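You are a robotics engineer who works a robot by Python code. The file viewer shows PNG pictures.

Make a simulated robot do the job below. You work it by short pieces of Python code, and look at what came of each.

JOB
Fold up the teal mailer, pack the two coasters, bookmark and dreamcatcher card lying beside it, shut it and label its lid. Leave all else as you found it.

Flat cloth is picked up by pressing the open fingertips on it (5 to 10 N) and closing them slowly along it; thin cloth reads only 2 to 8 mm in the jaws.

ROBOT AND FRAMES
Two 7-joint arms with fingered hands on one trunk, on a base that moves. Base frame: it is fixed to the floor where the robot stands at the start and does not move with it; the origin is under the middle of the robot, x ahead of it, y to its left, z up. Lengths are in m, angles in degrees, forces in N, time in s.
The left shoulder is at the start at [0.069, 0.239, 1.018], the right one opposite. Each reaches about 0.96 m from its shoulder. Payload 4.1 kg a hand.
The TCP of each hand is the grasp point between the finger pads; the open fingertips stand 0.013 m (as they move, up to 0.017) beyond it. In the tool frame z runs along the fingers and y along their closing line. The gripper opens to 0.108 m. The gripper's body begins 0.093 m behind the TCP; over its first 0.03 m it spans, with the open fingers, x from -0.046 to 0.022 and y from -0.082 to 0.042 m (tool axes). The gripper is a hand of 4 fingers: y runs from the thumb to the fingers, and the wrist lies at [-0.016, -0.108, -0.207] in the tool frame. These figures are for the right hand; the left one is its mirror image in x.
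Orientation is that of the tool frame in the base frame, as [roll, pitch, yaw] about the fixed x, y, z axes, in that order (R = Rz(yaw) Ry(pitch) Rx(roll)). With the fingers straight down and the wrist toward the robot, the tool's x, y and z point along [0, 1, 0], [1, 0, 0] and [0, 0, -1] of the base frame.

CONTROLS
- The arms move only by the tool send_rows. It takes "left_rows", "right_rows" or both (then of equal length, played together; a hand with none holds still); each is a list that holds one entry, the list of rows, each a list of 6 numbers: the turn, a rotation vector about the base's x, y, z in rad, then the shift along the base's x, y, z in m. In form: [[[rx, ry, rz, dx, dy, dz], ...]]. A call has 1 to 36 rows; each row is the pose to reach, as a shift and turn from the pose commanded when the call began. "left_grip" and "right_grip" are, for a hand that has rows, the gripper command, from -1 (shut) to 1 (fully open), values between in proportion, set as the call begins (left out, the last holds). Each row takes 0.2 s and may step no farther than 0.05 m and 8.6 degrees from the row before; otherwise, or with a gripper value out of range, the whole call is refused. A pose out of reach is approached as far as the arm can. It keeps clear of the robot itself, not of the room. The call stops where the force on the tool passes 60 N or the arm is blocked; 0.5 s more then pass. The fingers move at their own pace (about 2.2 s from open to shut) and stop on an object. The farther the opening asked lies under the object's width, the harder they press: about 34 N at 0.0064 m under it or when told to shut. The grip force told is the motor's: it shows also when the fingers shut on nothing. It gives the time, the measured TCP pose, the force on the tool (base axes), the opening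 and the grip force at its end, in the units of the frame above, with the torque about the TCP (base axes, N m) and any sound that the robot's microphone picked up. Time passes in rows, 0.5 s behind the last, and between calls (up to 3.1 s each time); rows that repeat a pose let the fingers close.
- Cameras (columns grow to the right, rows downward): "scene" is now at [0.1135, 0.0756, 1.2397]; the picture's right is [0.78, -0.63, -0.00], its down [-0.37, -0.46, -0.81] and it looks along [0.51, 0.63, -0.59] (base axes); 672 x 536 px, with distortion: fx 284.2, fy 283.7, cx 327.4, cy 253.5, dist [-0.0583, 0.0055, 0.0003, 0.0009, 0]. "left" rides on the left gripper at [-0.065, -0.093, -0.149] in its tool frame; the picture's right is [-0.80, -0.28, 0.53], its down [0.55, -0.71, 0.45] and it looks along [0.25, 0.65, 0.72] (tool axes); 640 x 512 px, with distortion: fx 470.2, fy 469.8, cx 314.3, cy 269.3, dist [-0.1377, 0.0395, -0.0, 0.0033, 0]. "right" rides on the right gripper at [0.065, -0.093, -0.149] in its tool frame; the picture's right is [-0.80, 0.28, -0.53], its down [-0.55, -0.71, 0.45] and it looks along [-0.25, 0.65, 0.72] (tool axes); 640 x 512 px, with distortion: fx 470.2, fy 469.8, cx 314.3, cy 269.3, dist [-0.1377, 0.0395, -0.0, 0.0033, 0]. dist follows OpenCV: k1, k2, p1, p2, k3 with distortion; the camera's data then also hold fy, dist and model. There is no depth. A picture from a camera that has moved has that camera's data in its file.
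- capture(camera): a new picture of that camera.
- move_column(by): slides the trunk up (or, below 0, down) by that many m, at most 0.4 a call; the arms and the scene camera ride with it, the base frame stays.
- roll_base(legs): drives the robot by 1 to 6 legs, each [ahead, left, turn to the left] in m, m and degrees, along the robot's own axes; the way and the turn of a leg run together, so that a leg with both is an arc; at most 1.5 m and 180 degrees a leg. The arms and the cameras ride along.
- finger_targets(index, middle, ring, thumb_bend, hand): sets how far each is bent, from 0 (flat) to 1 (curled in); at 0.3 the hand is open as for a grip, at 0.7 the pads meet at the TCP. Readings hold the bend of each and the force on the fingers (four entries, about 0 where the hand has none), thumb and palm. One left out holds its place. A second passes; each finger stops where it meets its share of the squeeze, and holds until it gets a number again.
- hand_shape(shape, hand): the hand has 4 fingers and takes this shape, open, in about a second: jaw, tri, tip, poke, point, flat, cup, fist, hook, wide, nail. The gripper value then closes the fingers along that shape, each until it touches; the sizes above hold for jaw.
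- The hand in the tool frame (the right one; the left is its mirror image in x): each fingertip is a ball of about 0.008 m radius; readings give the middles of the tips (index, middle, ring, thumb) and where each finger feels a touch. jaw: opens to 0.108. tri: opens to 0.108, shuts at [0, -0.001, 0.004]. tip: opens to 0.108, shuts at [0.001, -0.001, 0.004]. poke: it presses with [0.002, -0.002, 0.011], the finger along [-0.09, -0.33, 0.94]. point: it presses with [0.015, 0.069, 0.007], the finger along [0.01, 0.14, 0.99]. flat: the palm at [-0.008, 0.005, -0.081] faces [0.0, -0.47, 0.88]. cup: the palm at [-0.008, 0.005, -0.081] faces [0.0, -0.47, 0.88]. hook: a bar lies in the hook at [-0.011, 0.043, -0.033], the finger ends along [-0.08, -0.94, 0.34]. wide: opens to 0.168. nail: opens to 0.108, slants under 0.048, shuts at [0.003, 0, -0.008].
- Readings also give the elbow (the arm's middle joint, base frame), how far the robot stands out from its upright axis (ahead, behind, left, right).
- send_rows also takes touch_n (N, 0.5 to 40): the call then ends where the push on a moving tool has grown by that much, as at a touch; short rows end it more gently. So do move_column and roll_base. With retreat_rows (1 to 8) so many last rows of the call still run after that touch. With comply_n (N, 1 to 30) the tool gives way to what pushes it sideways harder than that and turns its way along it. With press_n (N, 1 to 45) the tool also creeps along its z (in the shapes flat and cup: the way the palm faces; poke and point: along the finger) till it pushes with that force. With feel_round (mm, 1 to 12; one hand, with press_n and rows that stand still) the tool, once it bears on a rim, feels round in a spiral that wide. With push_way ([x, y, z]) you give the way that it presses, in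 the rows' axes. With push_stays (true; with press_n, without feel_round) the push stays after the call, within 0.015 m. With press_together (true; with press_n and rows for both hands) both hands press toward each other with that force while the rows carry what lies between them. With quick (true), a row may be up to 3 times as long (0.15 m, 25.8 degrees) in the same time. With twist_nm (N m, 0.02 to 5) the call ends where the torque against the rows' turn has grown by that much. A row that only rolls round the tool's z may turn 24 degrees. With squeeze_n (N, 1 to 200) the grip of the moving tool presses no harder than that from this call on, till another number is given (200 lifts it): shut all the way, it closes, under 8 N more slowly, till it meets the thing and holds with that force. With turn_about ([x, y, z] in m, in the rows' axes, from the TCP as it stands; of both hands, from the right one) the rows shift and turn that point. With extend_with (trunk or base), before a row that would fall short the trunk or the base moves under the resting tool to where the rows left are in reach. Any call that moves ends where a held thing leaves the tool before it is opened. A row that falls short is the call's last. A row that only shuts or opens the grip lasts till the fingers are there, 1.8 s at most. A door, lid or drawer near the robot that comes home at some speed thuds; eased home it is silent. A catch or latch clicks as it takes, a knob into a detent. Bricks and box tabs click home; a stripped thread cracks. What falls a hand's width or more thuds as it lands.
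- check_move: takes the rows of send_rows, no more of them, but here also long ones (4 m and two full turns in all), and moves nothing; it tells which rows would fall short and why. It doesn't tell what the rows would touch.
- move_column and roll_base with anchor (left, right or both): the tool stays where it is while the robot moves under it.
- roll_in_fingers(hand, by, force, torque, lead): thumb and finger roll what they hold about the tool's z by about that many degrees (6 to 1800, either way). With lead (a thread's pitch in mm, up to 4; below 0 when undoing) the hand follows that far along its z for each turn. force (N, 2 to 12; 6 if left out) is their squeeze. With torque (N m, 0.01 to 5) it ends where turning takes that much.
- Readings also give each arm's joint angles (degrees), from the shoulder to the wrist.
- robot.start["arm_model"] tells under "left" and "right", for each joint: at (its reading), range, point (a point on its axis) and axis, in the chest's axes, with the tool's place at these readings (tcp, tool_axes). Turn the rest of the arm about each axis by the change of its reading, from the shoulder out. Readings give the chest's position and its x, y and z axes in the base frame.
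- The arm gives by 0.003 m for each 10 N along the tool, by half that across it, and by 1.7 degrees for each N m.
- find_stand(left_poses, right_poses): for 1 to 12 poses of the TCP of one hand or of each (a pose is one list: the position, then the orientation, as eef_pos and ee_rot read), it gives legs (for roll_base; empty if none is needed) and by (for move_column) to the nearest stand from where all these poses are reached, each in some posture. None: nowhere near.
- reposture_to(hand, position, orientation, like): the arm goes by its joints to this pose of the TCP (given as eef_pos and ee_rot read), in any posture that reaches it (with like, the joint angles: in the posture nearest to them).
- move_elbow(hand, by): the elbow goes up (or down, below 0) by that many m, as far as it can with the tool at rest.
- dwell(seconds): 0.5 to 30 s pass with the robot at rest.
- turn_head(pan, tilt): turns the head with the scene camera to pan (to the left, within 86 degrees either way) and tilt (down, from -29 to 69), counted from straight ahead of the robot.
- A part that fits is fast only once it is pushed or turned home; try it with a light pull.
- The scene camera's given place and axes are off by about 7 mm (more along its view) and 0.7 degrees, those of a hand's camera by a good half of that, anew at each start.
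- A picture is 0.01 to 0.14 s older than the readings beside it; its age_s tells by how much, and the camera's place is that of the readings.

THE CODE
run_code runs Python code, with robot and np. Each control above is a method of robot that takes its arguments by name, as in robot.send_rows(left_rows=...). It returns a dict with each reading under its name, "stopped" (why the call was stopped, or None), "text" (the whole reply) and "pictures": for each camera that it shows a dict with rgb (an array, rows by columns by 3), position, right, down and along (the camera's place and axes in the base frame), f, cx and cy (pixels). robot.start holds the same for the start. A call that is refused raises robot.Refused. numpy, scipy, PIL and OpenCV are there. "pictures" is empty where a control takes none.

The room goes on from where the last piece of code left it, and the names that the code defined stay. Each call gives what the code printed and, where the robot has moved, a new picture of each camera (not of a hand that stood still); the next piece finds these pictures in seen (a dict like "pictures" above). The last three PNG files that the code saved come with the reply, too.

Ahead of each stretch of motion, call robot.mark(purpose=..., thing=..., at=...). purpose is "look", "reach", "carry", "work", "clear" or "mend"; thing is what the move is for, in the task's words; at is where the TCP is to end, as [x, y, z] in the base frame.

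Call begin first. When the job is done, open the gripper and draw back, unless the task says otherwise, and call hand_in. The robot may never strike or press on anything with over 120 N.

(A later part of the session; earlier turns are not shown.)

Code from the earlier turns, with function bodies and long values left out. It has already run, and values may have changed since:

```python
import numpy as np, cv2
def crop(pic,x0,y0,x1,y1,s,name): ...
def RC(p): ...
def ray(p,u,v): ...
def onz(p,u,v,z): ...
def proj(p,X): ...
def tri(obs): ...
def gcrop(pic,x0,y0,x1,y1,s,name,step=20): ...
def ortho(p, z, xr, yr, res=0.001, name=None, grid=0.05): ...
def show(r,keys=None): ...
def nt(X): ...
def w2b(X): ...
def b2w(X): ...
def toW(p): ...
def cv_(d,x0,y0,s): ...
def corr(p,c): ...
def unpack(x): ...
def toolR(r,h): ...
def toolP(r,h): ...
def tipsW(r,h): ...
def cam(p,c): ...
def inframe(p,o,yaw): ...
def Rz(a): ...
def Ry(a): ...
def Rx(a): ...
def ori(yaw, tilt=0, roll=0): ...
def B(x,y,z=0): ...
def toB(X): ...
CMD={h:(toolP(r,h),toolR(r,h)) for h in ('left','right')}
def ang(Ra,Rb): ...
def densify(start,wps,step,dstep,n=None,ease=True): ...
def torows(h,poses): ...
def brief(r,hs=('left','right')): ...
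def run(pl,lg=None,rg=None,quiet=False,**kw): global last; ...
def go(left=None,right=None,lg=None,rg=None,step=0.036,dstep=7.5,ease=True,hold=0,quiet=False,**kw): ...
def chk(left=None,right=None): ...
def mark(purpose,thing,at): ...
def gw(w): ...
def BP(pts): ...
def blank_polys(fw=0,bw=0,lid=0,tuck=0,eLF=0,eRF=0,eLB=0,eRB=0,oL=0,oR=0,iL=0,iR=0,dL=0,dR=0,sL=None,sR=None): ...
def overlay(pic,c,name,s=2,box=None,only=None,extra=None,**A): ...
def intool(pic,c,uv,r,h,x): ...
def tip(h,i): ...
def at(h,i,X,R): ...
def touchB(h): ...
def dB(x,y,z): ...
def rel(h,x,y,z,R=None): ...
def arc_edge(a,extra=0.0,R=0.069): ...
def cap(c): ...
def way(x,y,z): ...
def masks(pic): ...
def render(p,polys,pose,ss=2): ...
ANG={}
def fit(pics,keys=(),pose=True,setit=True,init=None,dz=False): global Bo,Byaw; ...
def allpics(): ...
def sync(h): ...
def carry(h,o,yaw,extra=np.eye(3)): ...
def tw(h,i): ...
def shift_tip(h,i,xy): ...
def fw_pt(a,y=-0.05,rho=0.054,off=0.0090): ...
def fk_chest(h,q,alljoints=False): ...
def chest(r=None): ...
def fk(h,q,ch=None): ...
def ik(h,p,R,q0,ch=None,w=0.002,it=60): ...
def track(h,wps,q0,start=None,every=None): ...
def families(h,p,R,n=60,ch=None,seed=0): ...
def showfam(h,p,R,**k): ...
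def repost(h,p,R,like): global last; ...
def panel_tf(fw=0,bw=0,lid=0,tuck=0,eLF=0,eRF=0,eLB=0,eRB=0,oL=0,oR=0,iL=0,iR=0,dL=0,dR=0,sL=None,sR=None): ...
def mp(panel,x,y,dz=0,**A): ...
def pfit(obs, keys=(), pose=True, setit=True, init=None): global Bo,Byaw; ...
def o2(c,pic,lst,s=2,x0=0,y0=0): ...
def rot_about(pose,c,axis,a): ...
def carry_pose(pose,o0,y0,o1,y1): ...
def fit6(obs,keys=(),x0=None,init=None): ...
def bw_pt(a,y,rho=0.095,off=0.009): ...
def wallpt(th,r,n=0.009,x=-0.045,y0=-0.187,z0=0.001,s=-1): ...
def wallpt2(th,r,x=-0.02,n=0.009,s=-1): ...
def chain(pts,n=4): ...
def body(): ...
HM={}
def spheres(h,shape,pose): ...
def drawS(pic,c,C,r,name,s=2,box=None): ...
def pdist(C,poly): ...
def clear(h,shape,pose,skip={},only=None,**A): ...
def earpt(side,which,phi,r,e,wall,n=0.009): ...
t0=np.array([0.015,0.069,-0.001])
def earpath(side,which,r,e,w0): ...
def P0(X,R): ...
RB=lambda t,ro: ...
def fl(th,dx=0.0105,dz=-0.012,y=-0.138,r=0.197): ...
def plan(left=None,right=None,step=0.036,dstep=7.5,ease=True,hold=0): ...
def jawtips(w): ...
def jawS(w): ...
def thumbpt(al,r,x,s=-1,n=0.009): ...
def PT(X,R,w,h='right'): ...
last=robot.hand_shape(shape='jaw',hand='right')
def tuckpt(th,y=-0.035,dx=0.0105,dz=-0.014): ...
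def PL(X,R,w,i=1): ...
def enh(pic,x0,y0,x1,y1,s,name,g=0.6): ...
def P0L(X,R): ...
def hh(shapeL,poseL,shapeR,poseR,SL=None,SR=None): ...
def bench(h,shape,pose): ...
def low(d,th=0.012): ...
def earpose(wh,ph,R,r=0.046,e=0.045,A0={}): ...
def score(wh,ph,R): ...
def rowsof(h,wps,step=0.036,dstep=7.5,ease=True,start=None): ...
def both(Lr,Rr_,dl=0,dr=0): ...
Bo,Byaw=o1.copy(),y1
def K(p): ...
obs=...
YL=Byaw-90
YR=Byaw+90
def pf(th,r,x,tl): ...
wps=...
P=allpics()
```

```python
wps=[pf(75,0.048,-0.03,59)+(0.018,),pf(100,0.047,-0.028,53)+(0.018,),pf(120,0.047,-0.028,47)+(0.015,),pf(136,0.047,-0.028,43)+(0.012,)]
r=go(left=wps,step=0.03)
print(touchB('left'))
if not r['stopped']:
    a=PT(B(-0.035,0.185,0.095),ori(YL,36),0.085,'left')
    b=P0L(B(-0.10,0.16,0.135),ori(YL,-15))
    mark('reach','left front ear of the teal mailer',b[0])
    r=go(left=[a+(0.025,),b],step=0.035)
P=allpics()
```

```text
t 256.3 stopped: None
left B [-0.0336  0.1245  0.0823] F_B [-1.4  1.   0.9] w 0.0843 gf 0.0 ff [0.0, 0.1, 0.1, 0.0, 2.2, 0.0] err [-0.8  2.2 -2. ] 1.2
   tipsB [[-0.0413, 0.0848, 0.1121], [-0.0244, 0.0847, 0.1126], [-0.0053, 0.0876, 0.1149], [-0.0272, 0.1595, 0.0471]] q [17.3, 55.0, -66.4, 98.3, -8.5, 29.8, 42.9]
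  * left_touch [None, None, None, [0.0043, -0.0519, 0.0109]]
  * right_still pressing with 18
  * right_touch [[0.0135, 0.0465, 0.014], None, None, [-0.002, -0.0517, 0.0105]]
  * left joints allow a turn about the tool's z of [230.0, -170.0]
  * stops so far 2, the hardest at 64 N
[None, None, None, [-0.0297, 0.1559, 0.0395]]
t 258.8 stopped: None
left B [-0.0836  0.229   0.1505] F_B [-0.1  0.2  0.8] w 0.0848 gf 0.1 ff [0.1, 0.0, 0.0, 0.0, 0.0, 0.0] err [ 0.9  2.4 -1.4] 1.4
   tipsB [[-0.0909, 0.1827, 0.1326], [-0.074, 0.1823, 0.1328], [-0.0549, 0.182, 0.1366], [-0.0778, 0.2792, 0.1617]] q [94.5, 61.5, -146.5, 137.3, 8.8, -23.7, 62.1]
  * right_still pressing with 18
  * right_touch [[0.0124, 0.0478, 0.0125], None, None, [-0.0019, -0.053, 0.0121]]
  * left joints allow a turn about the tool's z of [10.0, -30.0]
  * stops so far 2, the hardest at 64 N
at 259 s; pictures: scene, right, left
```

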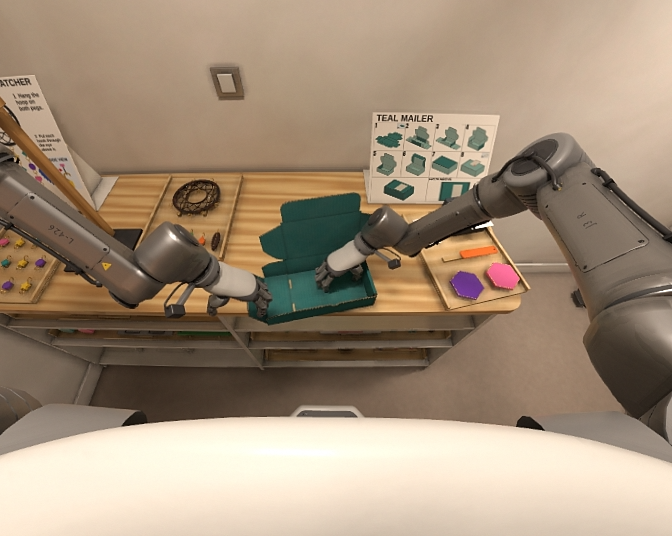

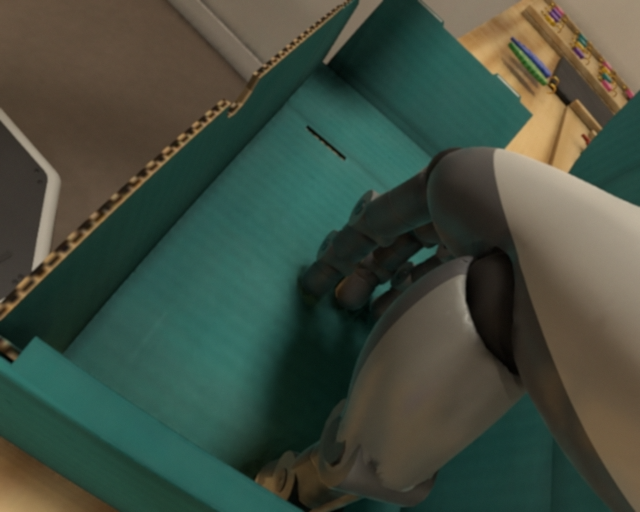

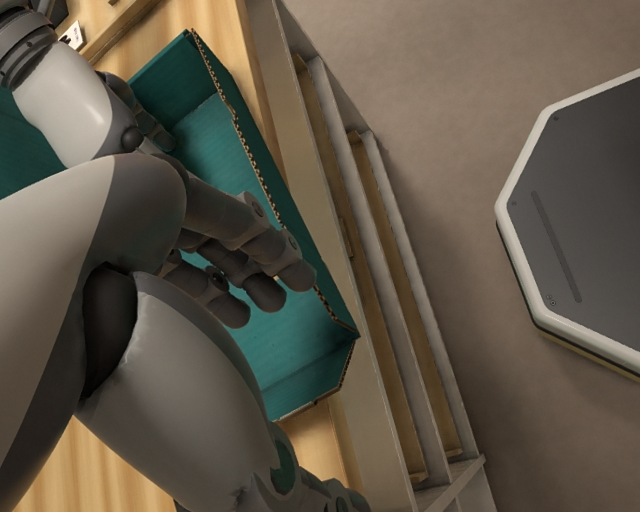

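```python
last=robot.hand_shape(shape='point',hand='left')
brief(last,('left',)); print('elbow',b2w(last['left_elbow']))
P=allpics()
obs=o2('right',P['right'],[('iL',(.0685,.2565),(531*2,115*2)),('iL',((-.0685,.2565),(.0685,.2565)),(455*2,37*2)),('base',(-.055,.107),(307*2,127*2)),('base',(-.024,.107),(345*2,158*2)),('base',((-.0735,-.1,.001),(-.0735,.1,.001)),(68*2,352*2)),('fw',((-.1435,-.1),(-.1435,.1)),(10*2,306*2)),('fw',((-.1435,-.1),(-.1435,.1)),(300*2,37*2))])
pfit(obs,('iL','fw'),init={'iL':68,'sL':55},setit=False)
ANG.update(iL=68,sL=55)
overlay(P['right'],'right','right.png',2,**ANG)
overlay(P['left'],'left','left.png',2,**ANG)
```

```text
t 260.4 stopped: None
left B [-0.0855  0.2288  0.1502] F_B [ 0.2 -0.6 -1. ] w 0.0001 gf 0.1 ff [0.0, 0.0, 0.0, 0.1, 0.0, 0.1] err [-1.   1.8 -1.7] 1.3
   tipsB [[-0.0997, 0.159, 0.1323], [-0.0736, 0.2202, 0.2088], [-0.0575, 0.2228, 0.2132], [-0.0973, 0.1829, 0.1696]] q [94.5, 61.4, -146.5, 137.4, 8.8, -23.7, 62.1]
  * right_still pressing with 18
  * right_touch [[0.0129, 0.0473, 0.0126], None, None, [-0.0018, -0.053, 0.0122]]
  * stops so far 2, the hardest at 64 N
elbow [0.3901 0.9253 1.4343]
pfit [ 0.5199  0.4471 12.6186] {'iL': (57.3, 1.9), 'fw': (85.2, 0.9)} res [ 1.1 -0.   0.3  0.9 -0.   0.3  0.4 -0.1 -0.5 -0.8 -0.2 -0.2  0.2]
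at 260 s; pictures: scene, left, right.png, left.png
```

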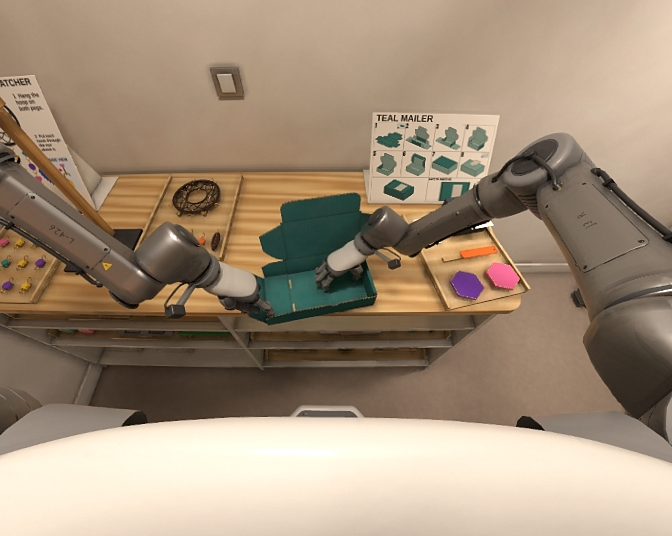

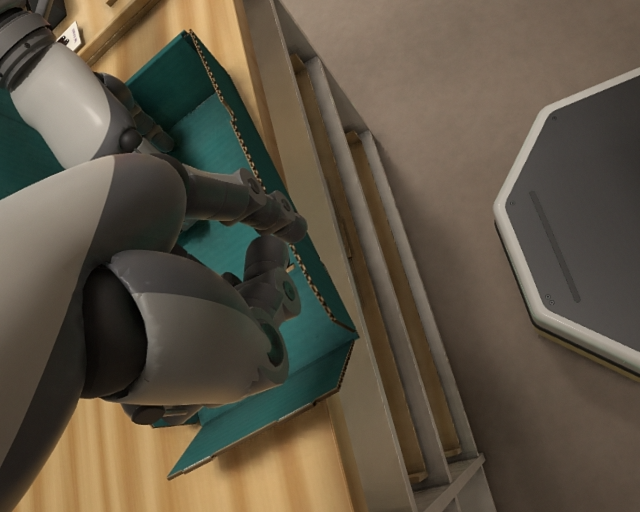

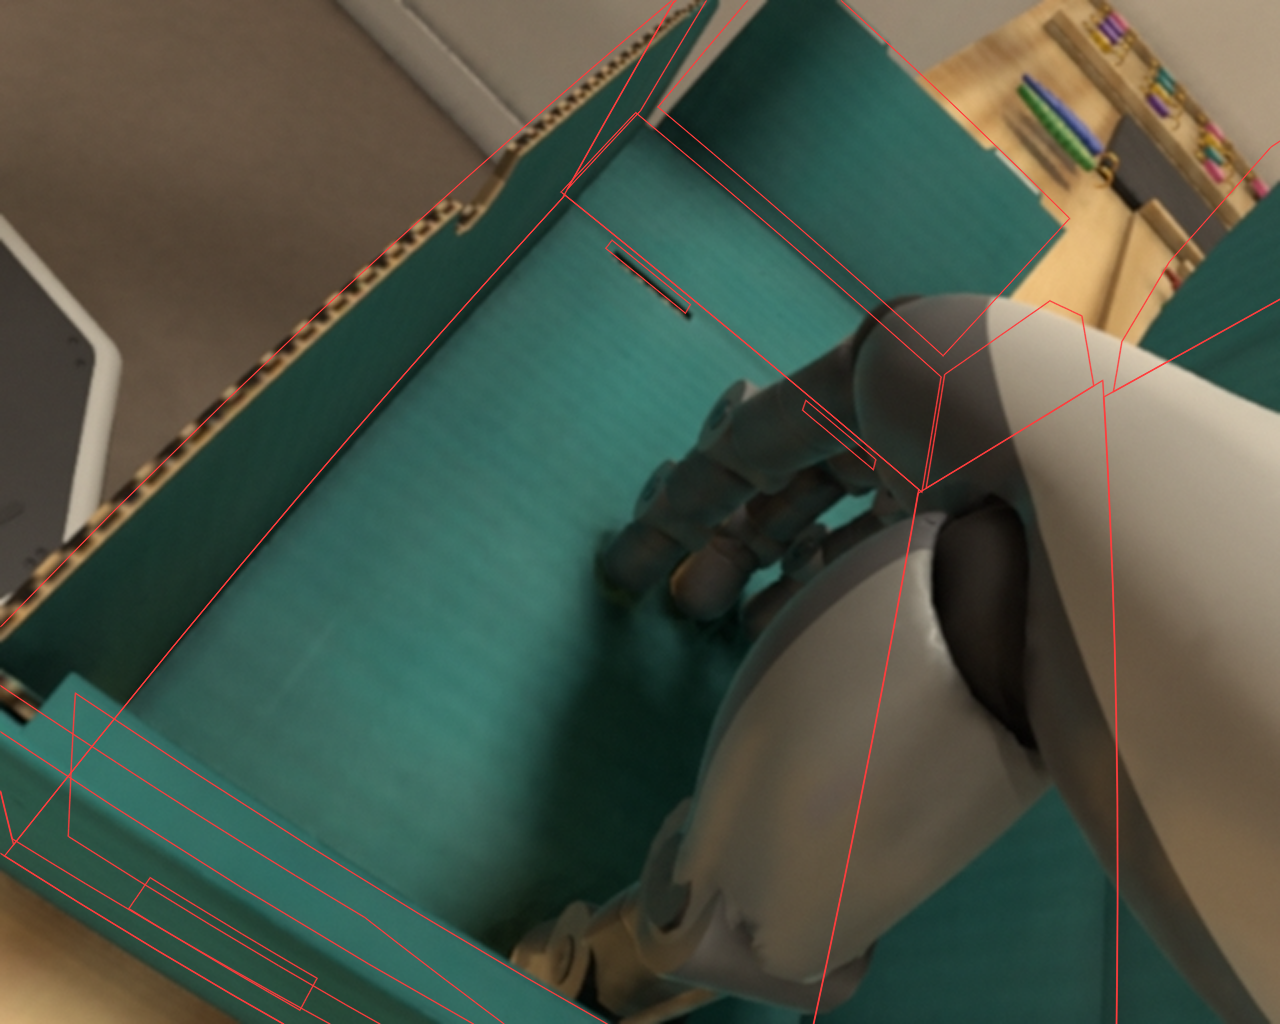

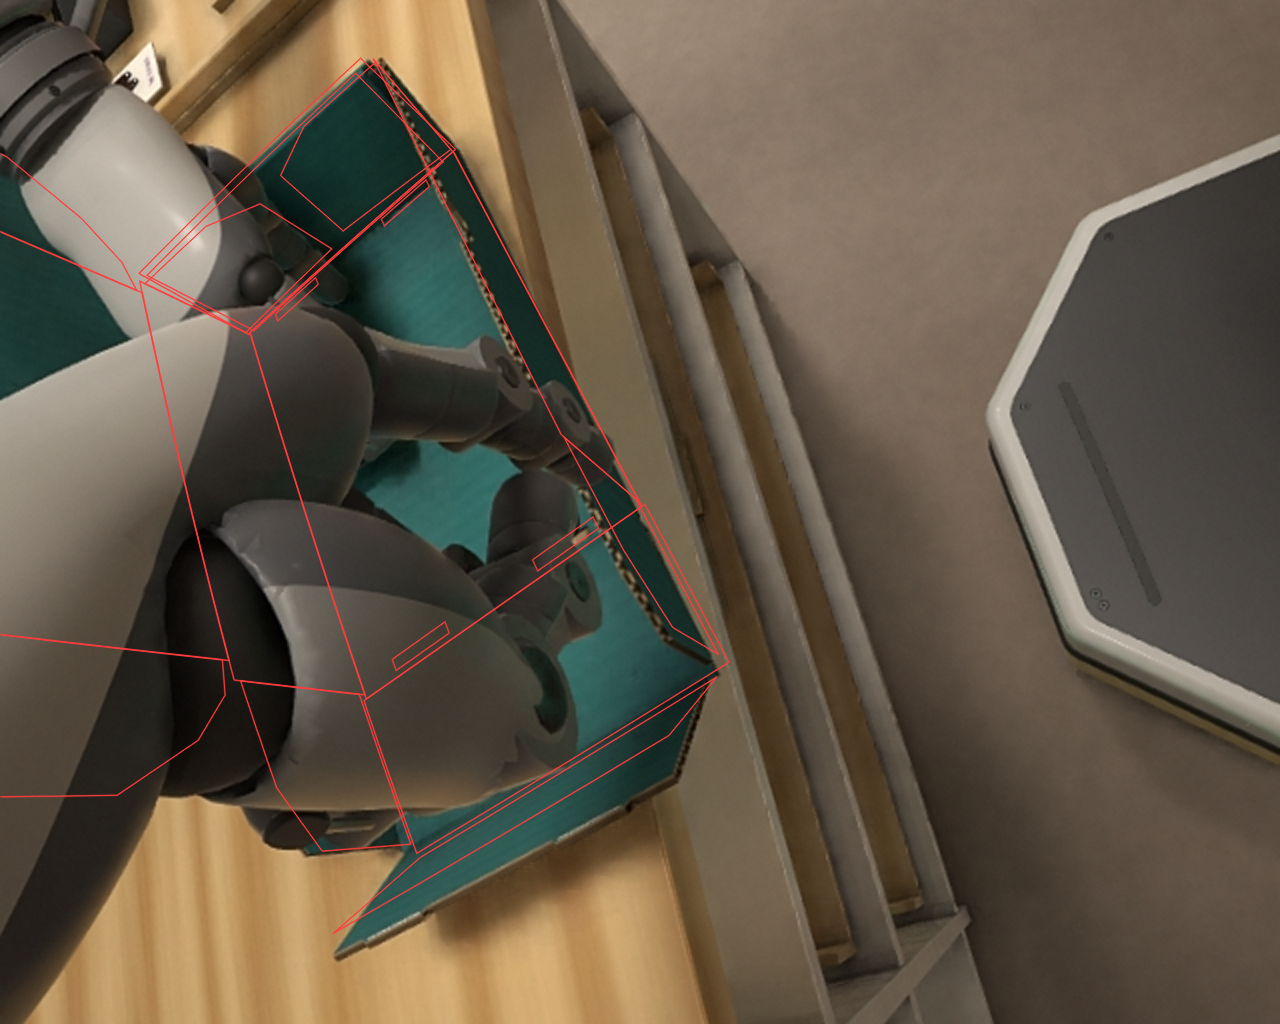

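```python
Bo=np.array([0.5197,0.448]);Byaw=12.9;YL=Byaw-90;YR=Byaw+90
ANG.update(iL=58,sL=50,fw=85.5,bw=87.5,lid=-2,dL=10)
HM['hold']=jawS(0.08); holdA=(toolP(last,'right'),toolR(last,'right'))
def earpose(wh,ph,R,r=0.046,e=0.045,wall=86):
    key='e'+wh+'L'; n=0.009
    for it in range(6):
        X,A=earpt('L',wh,ph,r,e,wall,n); ps=P0L(X,R)
        d=clear('left','point',ps,only=(key,),**A)[key][0]
        if abs(d)<3e-4: break
        n-=d
    return ps,X,A
FP=[]
for ph,tl,wl,e in [(-16,-15,85,0.05),(0,-15,86,0.05),(25,-14,88,0.049),(55,-13,88,0.047),(90,-12,87,0.046),(120,-11,86,0.046),(145,-10,85,0.046),(163,-10,84,0.046)]:
    ps,X,A=earpose('F',ph,ori(YL+5,tl),0.044,e,wl); A['eLF']=max(ph,0); FP.append(ps)
    print(ph,toB(X).round(4),low(clear('left','point',ps,**A),0.015),hh('point',ps,'hold',holdA))
q=track('left',FP,last['left_joint angles'],start=CMD['left'])
BPp=[]
for ph,tl,ro,wl,e in [(-18,-10,-10,87,0.052),(0,-10,-10,88,0.052),(25,-10,-10,90,0.05),(55,-9,-10,90,0.047),(90,-7,-10,89,0.046),(120,-4,-10,88,0.046),(145,-1,-10,87,0.046),(163,1,-10,86,0.046)]:
    ps,X,A=earpose('B',ph,ori(YL+70,tl,ro),0.046,e,wl); A['eLB']=max(ph,0); A['eLF']=87; BPp.append(ps)
    print(ph,toB(X).round(4),low(clear('left','point',ps,**A),0.015),hh('point',ps,'hold',holdA))
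q=track('left',BPp,q,start=FP[-1])
```

```text
-16 [-0.1029  0.1559  0.0432] {'eFL': (0.0121, 3)} (0.146, 5, 7)
0 [-0.0891  0.161   0.0446] {'eFL': (-0.0002, 3)} (0.143, 5, 7)
25 [-0.0659  0.1604  0.0458] {'eFL': (-0.0002, 3), 'iL': (0.0099, 39)} (0.133, 3, 7)
55 [-0.0444  0.1478  0.0466] {'eFL': (-0.0002, 3)} (0.115, 3, 7)
90 [-0.0309  0.1224  0.0478] {'eFL': (-0.0002, 3)} (0.087, 3, 7)
120 [-0.0327  0.0968  0.0485] {'eFL': (0.0, 2)} (0.063, 3, 7)
145 [-0.0447  0.0785  0.0483] {'eFL': (-0.0002, 2)} (0.052, 3, 7)
163 [-0.0572  0.0696  0.0476] {'fw': (0.0131, 0), 'eFL': (-0.0, 0)} (0.052, 3, 7)
[-0.094  0.224  0.06 ] [  76.   58. -137.  127.    2.  -27.   66.] err 0.0000 elbow [0.39 0.93 1.33] wrist [0.38 0.7  1.09]
[-0.08   0.229  0.061] [  77.   58. -137.  125.    3.  -24.   65.] err 0.0000 elbow [0.39 0.93 1.34] wrist [0.39 0.71 1.09]
[-0.057  0.229  0.062] [  78.   59. -137.  122.    4.  -20.   65.] err 0.0000 elbow [0.39 0.93 1.35] wrist [0.41 0.72 1.09]
[-0.035  0.216  0.061] [  79.   58. -136.  119.    5.  -17.   65.] err 0.0000 elbow [0.4  0.93 1.35] wrist [0.43 0.71 1.09]
[-0.022  0.191  0.061] [  79.   55. -134.  116.    7.  -16.   65.] err 0.0000 elbow [0.41 0.91 1.34] wrist [0.45 0.69 1.09]
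[-0.024  0.166  0.061] [  79.   52. -132.  116.    8.  -17.   67.] err 0.0000 elbow [0.42 0.9  1.34] wrist [0.45 0.67 1.08]
[-0.036  0.148  0.059] [  77.   51. -130.  117.    7.  -20.   68.] err 0.0000 elbow [0.42 0.89 1.33] wrist [0.45 0.66 1.08]
[-0.048  0.139  0.059] [  77.   50. -130.  118.    7.  -22.   68.] err 0.0000 elbow [0.42 0.89 1.32] wrist [0.44 0.64 1.08]
-18 [0.1024 0.1574 0.0461] {'eBL': (0.0115, 36), 'dL': (0.0145, 48)} (0.139, 0, 29)
0 [0.0851 0.163  0.0472] {'eBL': (-0.0, 1), 'dL': (0.0138, 10), 'iL': (0.0149, 27)} (0.137, 0, 29)
25 [0.0615 0.1601 0.0475] {'eBL': (-0.0, 0), 'dL': (0.0128, 10)} (0.128, 0, 29)
55 [0.0412 0.1453 0.0475] {'eBL': (0.0, 0)} (0.11, 0, 29)
90 [0.0293 0.12   0.0483] {'eBL': (0.0, 0)} (0.084, 0, 29)
120 [0.0318 0.0958 0.049 ] {'eFL': (0.0023, 39), 'eBL': (-0.0, 0)} (0.059, 0, 29)
145 [0.0432 0.0785 0.0492] {'eFL': (0.0014, 41), 'eBL': (0.0, 0)} (0.044, 0, 29)
163 [0.0557 0.0696 0.0489] {'bw': (0.0131, 0), 'eFL': (0.0029, 43), 'eBL': (0.0, 0)} (0.04, 0, 29)
[0.044 0.196 0.054] [  58.   62. -107.  115.   13.  -40.  105.] err 0.0000 elbow [0.34 0.97 1.27] wrist [0.46 0.71 1.07]
[0.027 0.202 0.055] [  56.   63. -107.  118.   11.  -42.  106.] err 0.0000 elbow [0.33 0.97 1.26] wrist [0.44 0.71 1.07]
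[0.003 0.199 0.056] [  54.   63. -107.  121.    8.  -45.  107.] err 0.0000 elbow [0.33 0.98 1.26] wrist [0.41 0.71 1.07]
[-0.017  0.184  0.055] [  53.   61. -107.  123.    5.  -49.  110.] err 0.0000 elbow [0.33 0.97 1.24] wrist [0.39 0.69 1.07]
[-0.03   0.159  0.053] [  51.   57. -106.  124.    2.  -55.  112.] err 0.0000 elbow [0.34 0.96 1.22] wrist [0.38 0.66 1.07]
[-0.028  0.134  0.05 ] [  50.   54. -105.  122.   -1.  -58.  113.] err 0.0000 elbow [0.34 0.94 1.2 ] wrist [0.38 0.64 1.06]
[-0.017  0.116  0.047] [  49.   51. -104.  120.   -3.  -59.  114.] err 0.0000 elbow [0.35 0.93 1.19] wrist [0.38 0.62 1.05]
[-0.004  0.107  0.044] [  49.   49. -103.  117.   -5.  -59.  115.] err 0.0000 elbow [0.35 0.92 1.18] wrist [0.39 0.62 1.04]
at 260 s; pictures: none, as the robot has not moved
```

```python
mark('work','left front ear of the teal mailer',FP[-1][0])
wps=[(FP[0][0]+[0,0,0.04],FP[0][1],0.035),FP[0]+(0.03,)]+[p+(0.016,) for p in FP[1:]]
r=go(left=wps,step=0.03)
print(touchB('left'))
P=allpics()
overlay(P['right'],'right','right.png',2,**{**ANG,'eLF':163})
```

```text
t 263.7 stopped: None
left B [-0.0488  0.1404  0.057 ] F_B [0.7 0.3 0.5] w 0.0001 gf 0.1 ff [0.8, 0.1, 0.0, 0.0, 0.0, 0.0] err [-1.   1.4 -1.6] 1.2
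   tipsB [[-0.0578, 0.0726, 0.0445], [-0.0378, 0.1378, 0.1197], [-0.0216, 0.1411, 0.1263], [-0.0558, 0.0993, 0.0788]] q [73.2, 51.3, -124.4, 120.9, 16.4, -27.1, 57.2]
  * left_touch [[-0.0214, 0.0692, -0.0011], None, None, None]
  * right_still pressing with 18
  * right_touch [[0.0124, 0.0475, 0.0128], None, None, [-0.0022, -0.0525, 0.012]]
  * left joints allow a turn about the tool's z of [30.0, -100.0]
  * stops so far 2, the hardest at 64 N
[[-0.0637, 0.0706, 0.0448], None, None, None]
at 264 s; pictures: scene, left, right.png
```

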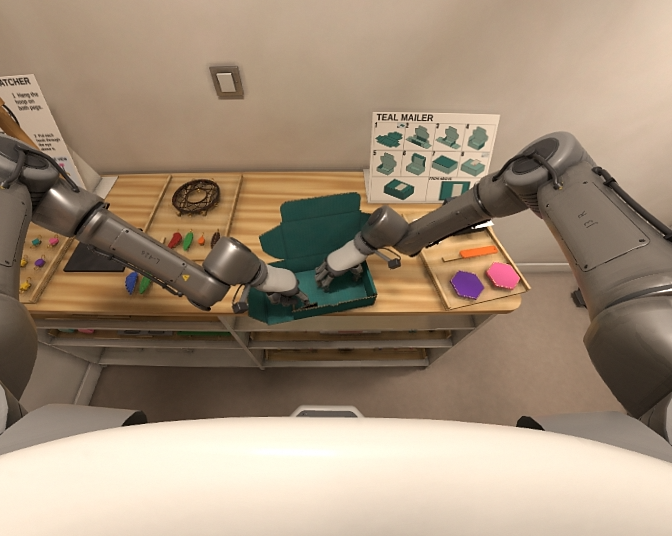

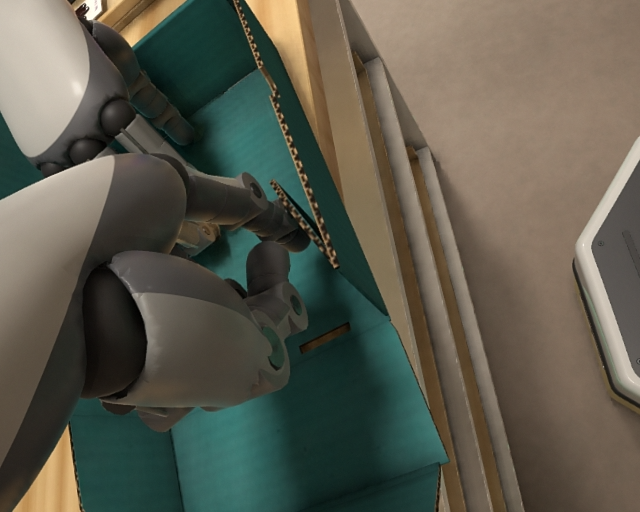

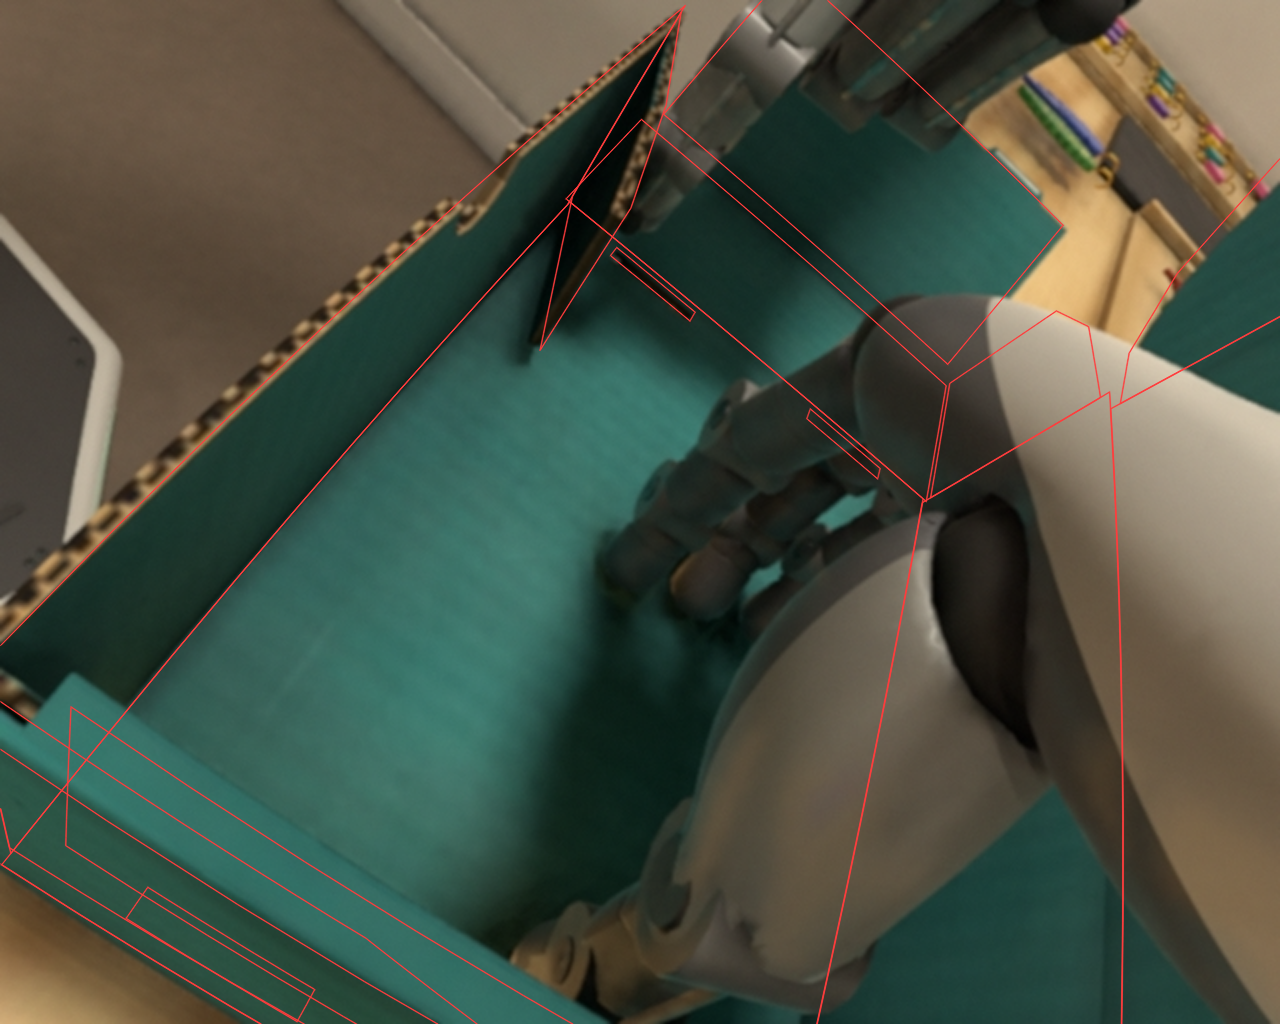

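```python
ANG.update(eLF=87)
Rb=ori(YL+70,-10,-10)
tr=[P0L(B(-0.035,0.095,0.07),ori(YL+10,-11))+(0.02,),P0L(B(0.01,0.16,0.088),ori(YL+40,-12,-5)),P0L(B(0.07,0.188,0.078),Rb),P0L(B(0.10,0.175,0.066),Rb)+(0.02,)]
BPp=[]
for ph,tl,ro,wl,e in [(-18,-10,-10,87,0.052),(0,-10,-10,88,0.052),(25,-10,-10,90,0.05),(55,-10,-10,90,0.047),(90,-10,-10,89,0.046),(120,-9,-9,88,0.046),(145,-7,-8,87,0.046),(163,-4,-7,86,0.046)]:
    ps,X,A=earpose('B',ph,ori(YL+70,tl,ro),0.047,e,wl); A['eLB']=max(ph,0); BPp.append(ps)
    print(ph,toB(X).round(4),low(clear('left','point',ps,**A),0.015),hh('point',ps,'hold',holdA))
rows=rowsof('left',tr+[BPp[0]+(0.02,)],0.03)
for a in rows: print(toB(a[0]+a[1]@(t0*[-1,1,1])).round(3),low(clear('left','point',a),0.015))
```

```text
-18 [0.1022 0.1575 0.0471] {'eBL': (0.0124, 36), 'dL': (0.0144, 48)} (0.139, 0, 29)
0 [0.0851 0.163  0.0482] {'eBL': (-0.0, 1), 'dL': (0.0134, 10)} (0.137, 0, 29)
25 [0.0615 0.1601 0.0485] {'eBL': (-0.0, 0), 'dL': (0.0124, 10)} (0.128, 0, 29)
55 [0.0412 0.1453 0.0485] {'eBL': (0.0, 0)} (0.11, 0, 29)
90 [0.0293 0.12   0.0493] {'eBL': (-0.0, 0)} (0.084, 0, 29)
120 [0.0318 0.0958 0.05  ] {'eFL': (0.0078, 39), 'eBL': (0.0, 0)} (0.06, 0, 29)
145 [0.0432 0.0785 0.0502] {'eFL': (0.0103, 41), 'eBL': (-0.0, 0)} (0.044, 0, 29)
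163 [0.0558 0.0696 0.0499] {'bw': (0.0131, 0), 'lid': (0.0136, 3), 'eFL': (0.0126, 43), 'eBL': (0.0, 0)} (0.04, 1, 30)
[-0.051  0.076  0.054] {'eFL': (0.0085, 37)}
[-0.039  0.088  0.066] {}
[-0.03   0.101  0.073] {'eFL': (0.0046, 0)}
[-0.019  0.118  0.079] {'eFL': (0.0075, 0)}
[-0.008  0.135  0.084] {}
[0.002 0.15  0.087] {}
[0.011 0.161 0.088] {}
[0.022 0.169 0.088] {}
[0.035 0.175 0.086] {}
[0.051 0.182 0.083] {}
[0.066 0.187 0.079] {}
[0.082 0.184 0.074] {'eBL': (0.0125, 0)}
[0.099 0.176 0.067] {}
[0.103 0.165 0.055] {}
[0.102 0.157 0.047] {'eBL': (0.0125, 36), 'dL': (0.0149, 48)}
at 264 s; pictures: none, as the robot has not moved
```

```python
mark('work','left back ear of the teal mailer',BPp[-1][0])
r=go(left=tr+[BPp[0]+(0.02,)]+[p+(0.016,) for p in BPp[1:]],step=0.03)
print(touchB('left'))
P=allpics()
overlay(P['right'],'right','right.png',2,**{**ANG,'eLB':163})
overlay(P['left'],'left','left.png',2,**{**ANG,'eLB':163})
```

```text
t 269.0 stopped: None
left B [-0.0047  0.11    0.0494] F_B [-0.7  0.2 -0.4] w 0.0001 gf 0.1 ff [0.8, 0.0, 0.1, 0.1, 0.1, 0.1] err [-1.4  2.  -2.5] 1.3
   tipsB [[0.0528, 0.0728, 0.0441], [-0.001, 0.1284, 0.1103], [0.0025, 0.1453, 0.1146], [0.0284, 0.0902, 0.0763]] q [52.1, 49.0, -102.3, 119.7, 6.7, -61.5, 109.1]
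  * left_touch [[-0.0157, 0.0743, 0.0006], None, None, None]
  * right_still pressing with 18
  * right_touch [[0.0118, 0.0467, 0.0134], None, None, [-0.0019, -0.0531, 0.0122]]
  * left joints allow a turn about the tool's z of [360.0, -90.0]
  * stops so far 2, the hardest at 64 N
[[0.0594, 0.0696, 0.044], None, None, None]
at 269 s; pictures: scene, left, right.png, left.png
```

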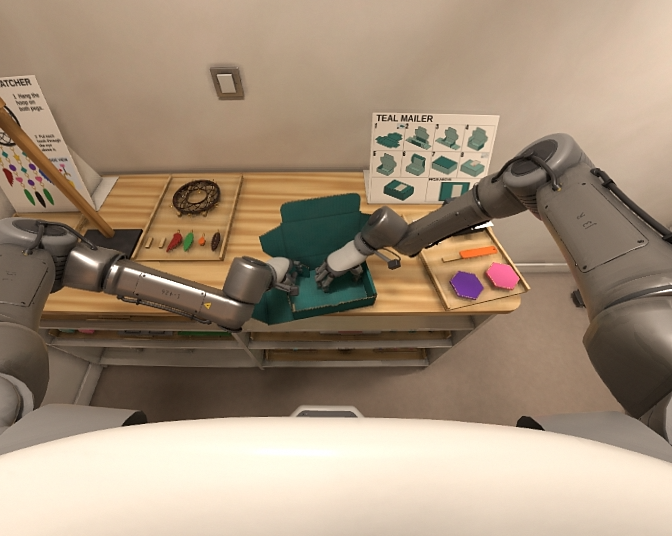

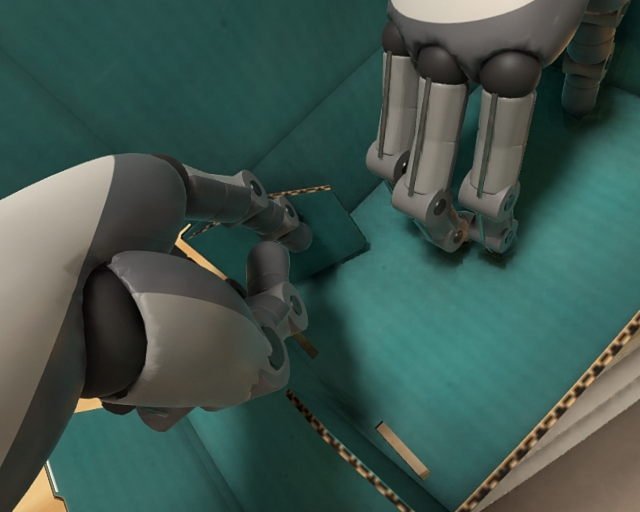

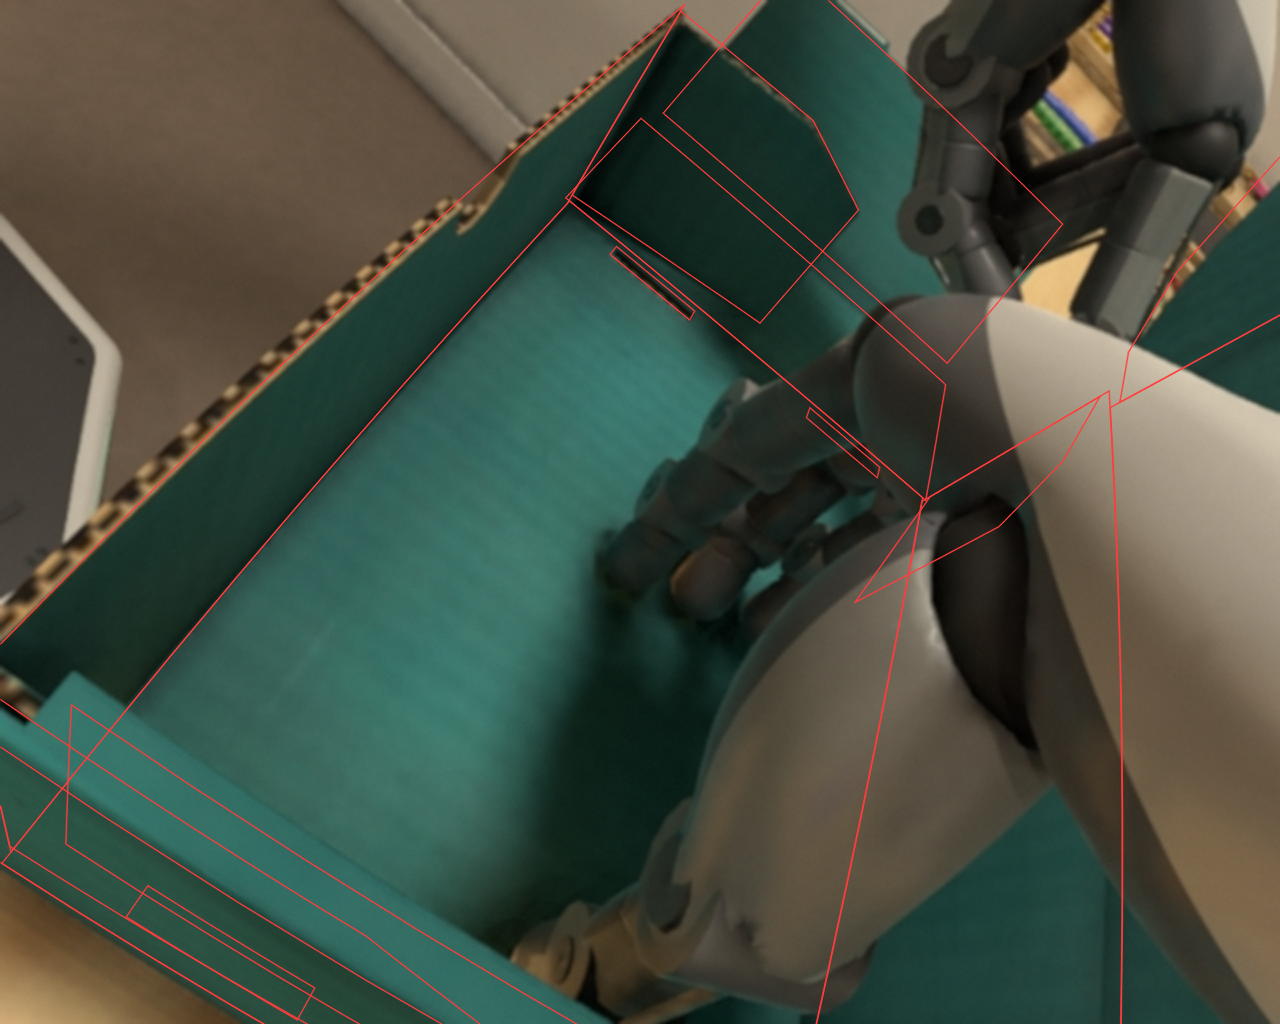

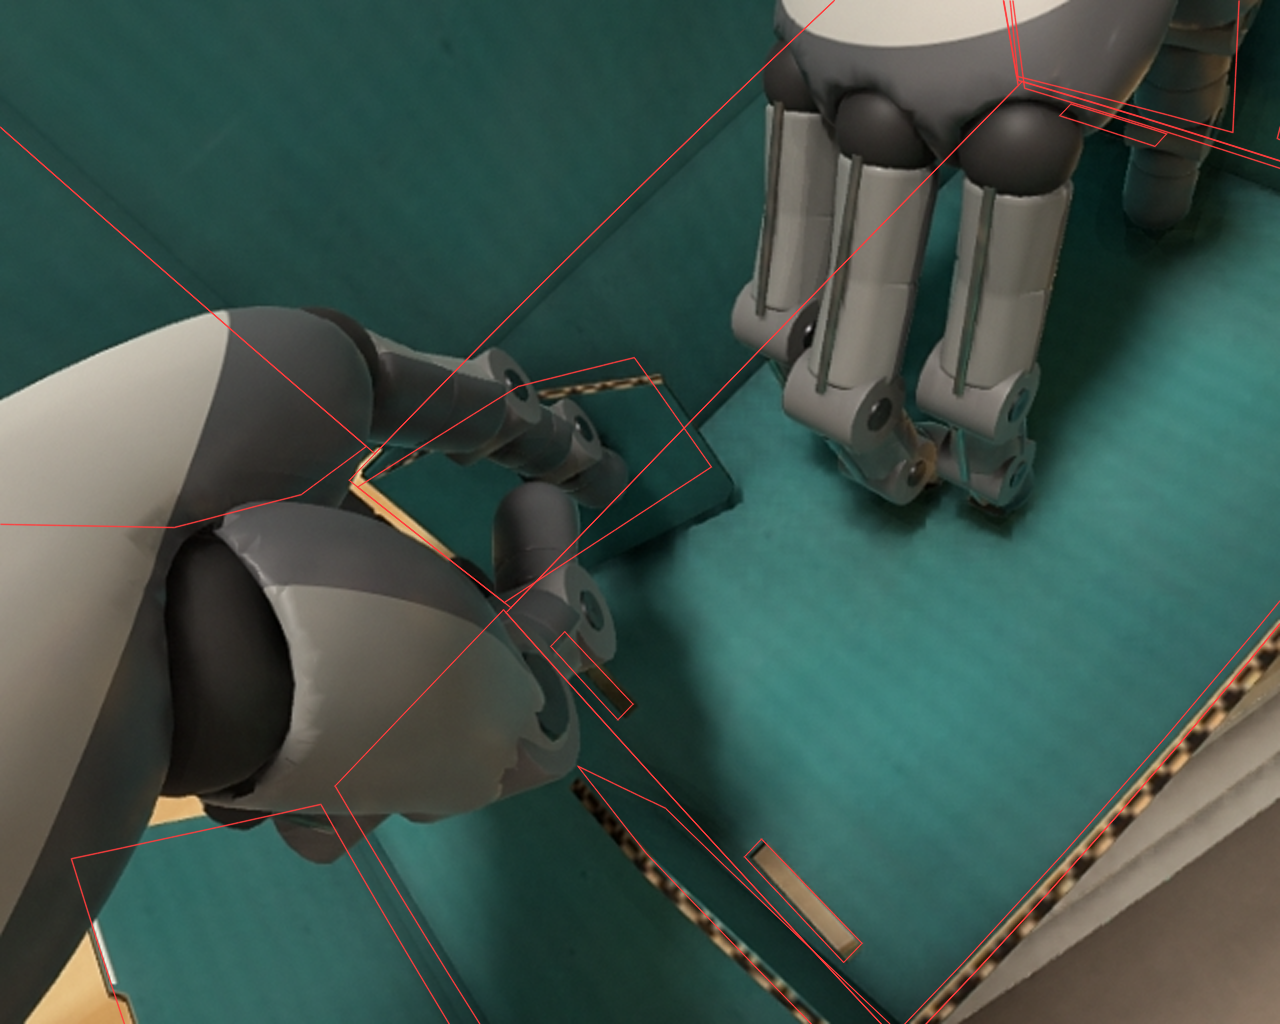

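```python
Rl=CMD['left'][1]
fin=(CMD['left'][0]+dB(0.006,-0.002,0),Rl,0.006)
free=(B(-0.07,0.275,0.125),ori(YL,45))
wps=[fin,P0L(B(0.038,0.088,0.074),ori(YL+68,-6,-7))+(0.02,),P0L(B(0.0,0.135,0.11),ori(YL+45,5,-3)),free]
ANG.update(eLB=86)
rows=rowsof('left',wps,0.036)
bad=[(i,low(clear('left','point',a),0.008)) for i,a in enumerate(rows)]
print([b for b in bad if b[1]])
HM['j']=jawS(0.108); print(low(clear('left','j',free),0.04),bench('left','j',free))
mark('reach','left side wall of the teal mailer',free[0])
r=run({'left':rows})
if not r['stopped']:
    last=robot.hand_shape(shape='jaw',hand='left'); brief(last,('left',))
P=allpics()
overlay(P['right'],'right','right.png',2,**ANG)
overlay(P['left'],'left','left.png',2,**ANG)
overlay(P['scene'],'scene','scene.png',5,box=(210,170,410,350),**ANG)
```

```text
[(0, {'bw': (0.0075, 3), 'lid': (0.0075, 3), 'eBL': (0.0076, 15)}), (1, {'bw': (0.0074, 3), 'lid': (0.0074, 3)})]
{} (0.091, 36)
t 273.1 stopped: None
left B [-0.0708  0.2765  0.1234] F_B [-0.6 -0.3  0.2] w 0.0001 gf 0.2 ff [0.0, 0.1, 0.0, 0.1, 0.1, 0.0] err [-1.1  1.2 -1.6] 0.9
   tipsB [[-0.0851, 0.2279, 0.171], [-0.0602, 0.326, 0.162], [-0.0438, 0.3325, 0.1643], [-0.0815, 0.2714, 0.1689]] q [-11.3, 53.3, -24.0, 95.3, -38.7, 58.9, 65.2]
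  * right_still pressing with 18
  * right_touch [[0.0127, 0.0466, 0.0124], None, None, [-0.0017, -0.0528, 0.0121]]
  * left joints allow a turn about the tool's z of [360.0, -200.0]
  * stops so far 2, the hardest at 64 N
t 274.0 stopped: None
left B [-0.0723  0.2753  0.1221] F_B [-0.3  0.7  0.2] w 0.0984 gf 0.2 ff [0.0, 0.1, 0.1, 0.0, 0.0, 0.0] err [-2.3 -0.2 -2.9] 1.0
   tipsB [[-0.0805, 0.228, 0.1632], [-0.0615, 0.2347, 0.1555], [-0.0434, 0.2337, 0.1586], [-0.0656, 0.3157, 0.0792]] q [-11.2, 53.4, -24.1, 95.3, -38.7, 58.8, 65.4]
  * right_still pressing with 18
  * right_touch [[0.0123, 0.0471, 0.0135], [-0.0132, 0.0467, 0.0128], None, [-0.0016, -0.0532, 0.0117]]
  * stops so far 2, the hardest at 64 N
at 274 s; pictures: scene, left, right.png, left.png, scene.png
```

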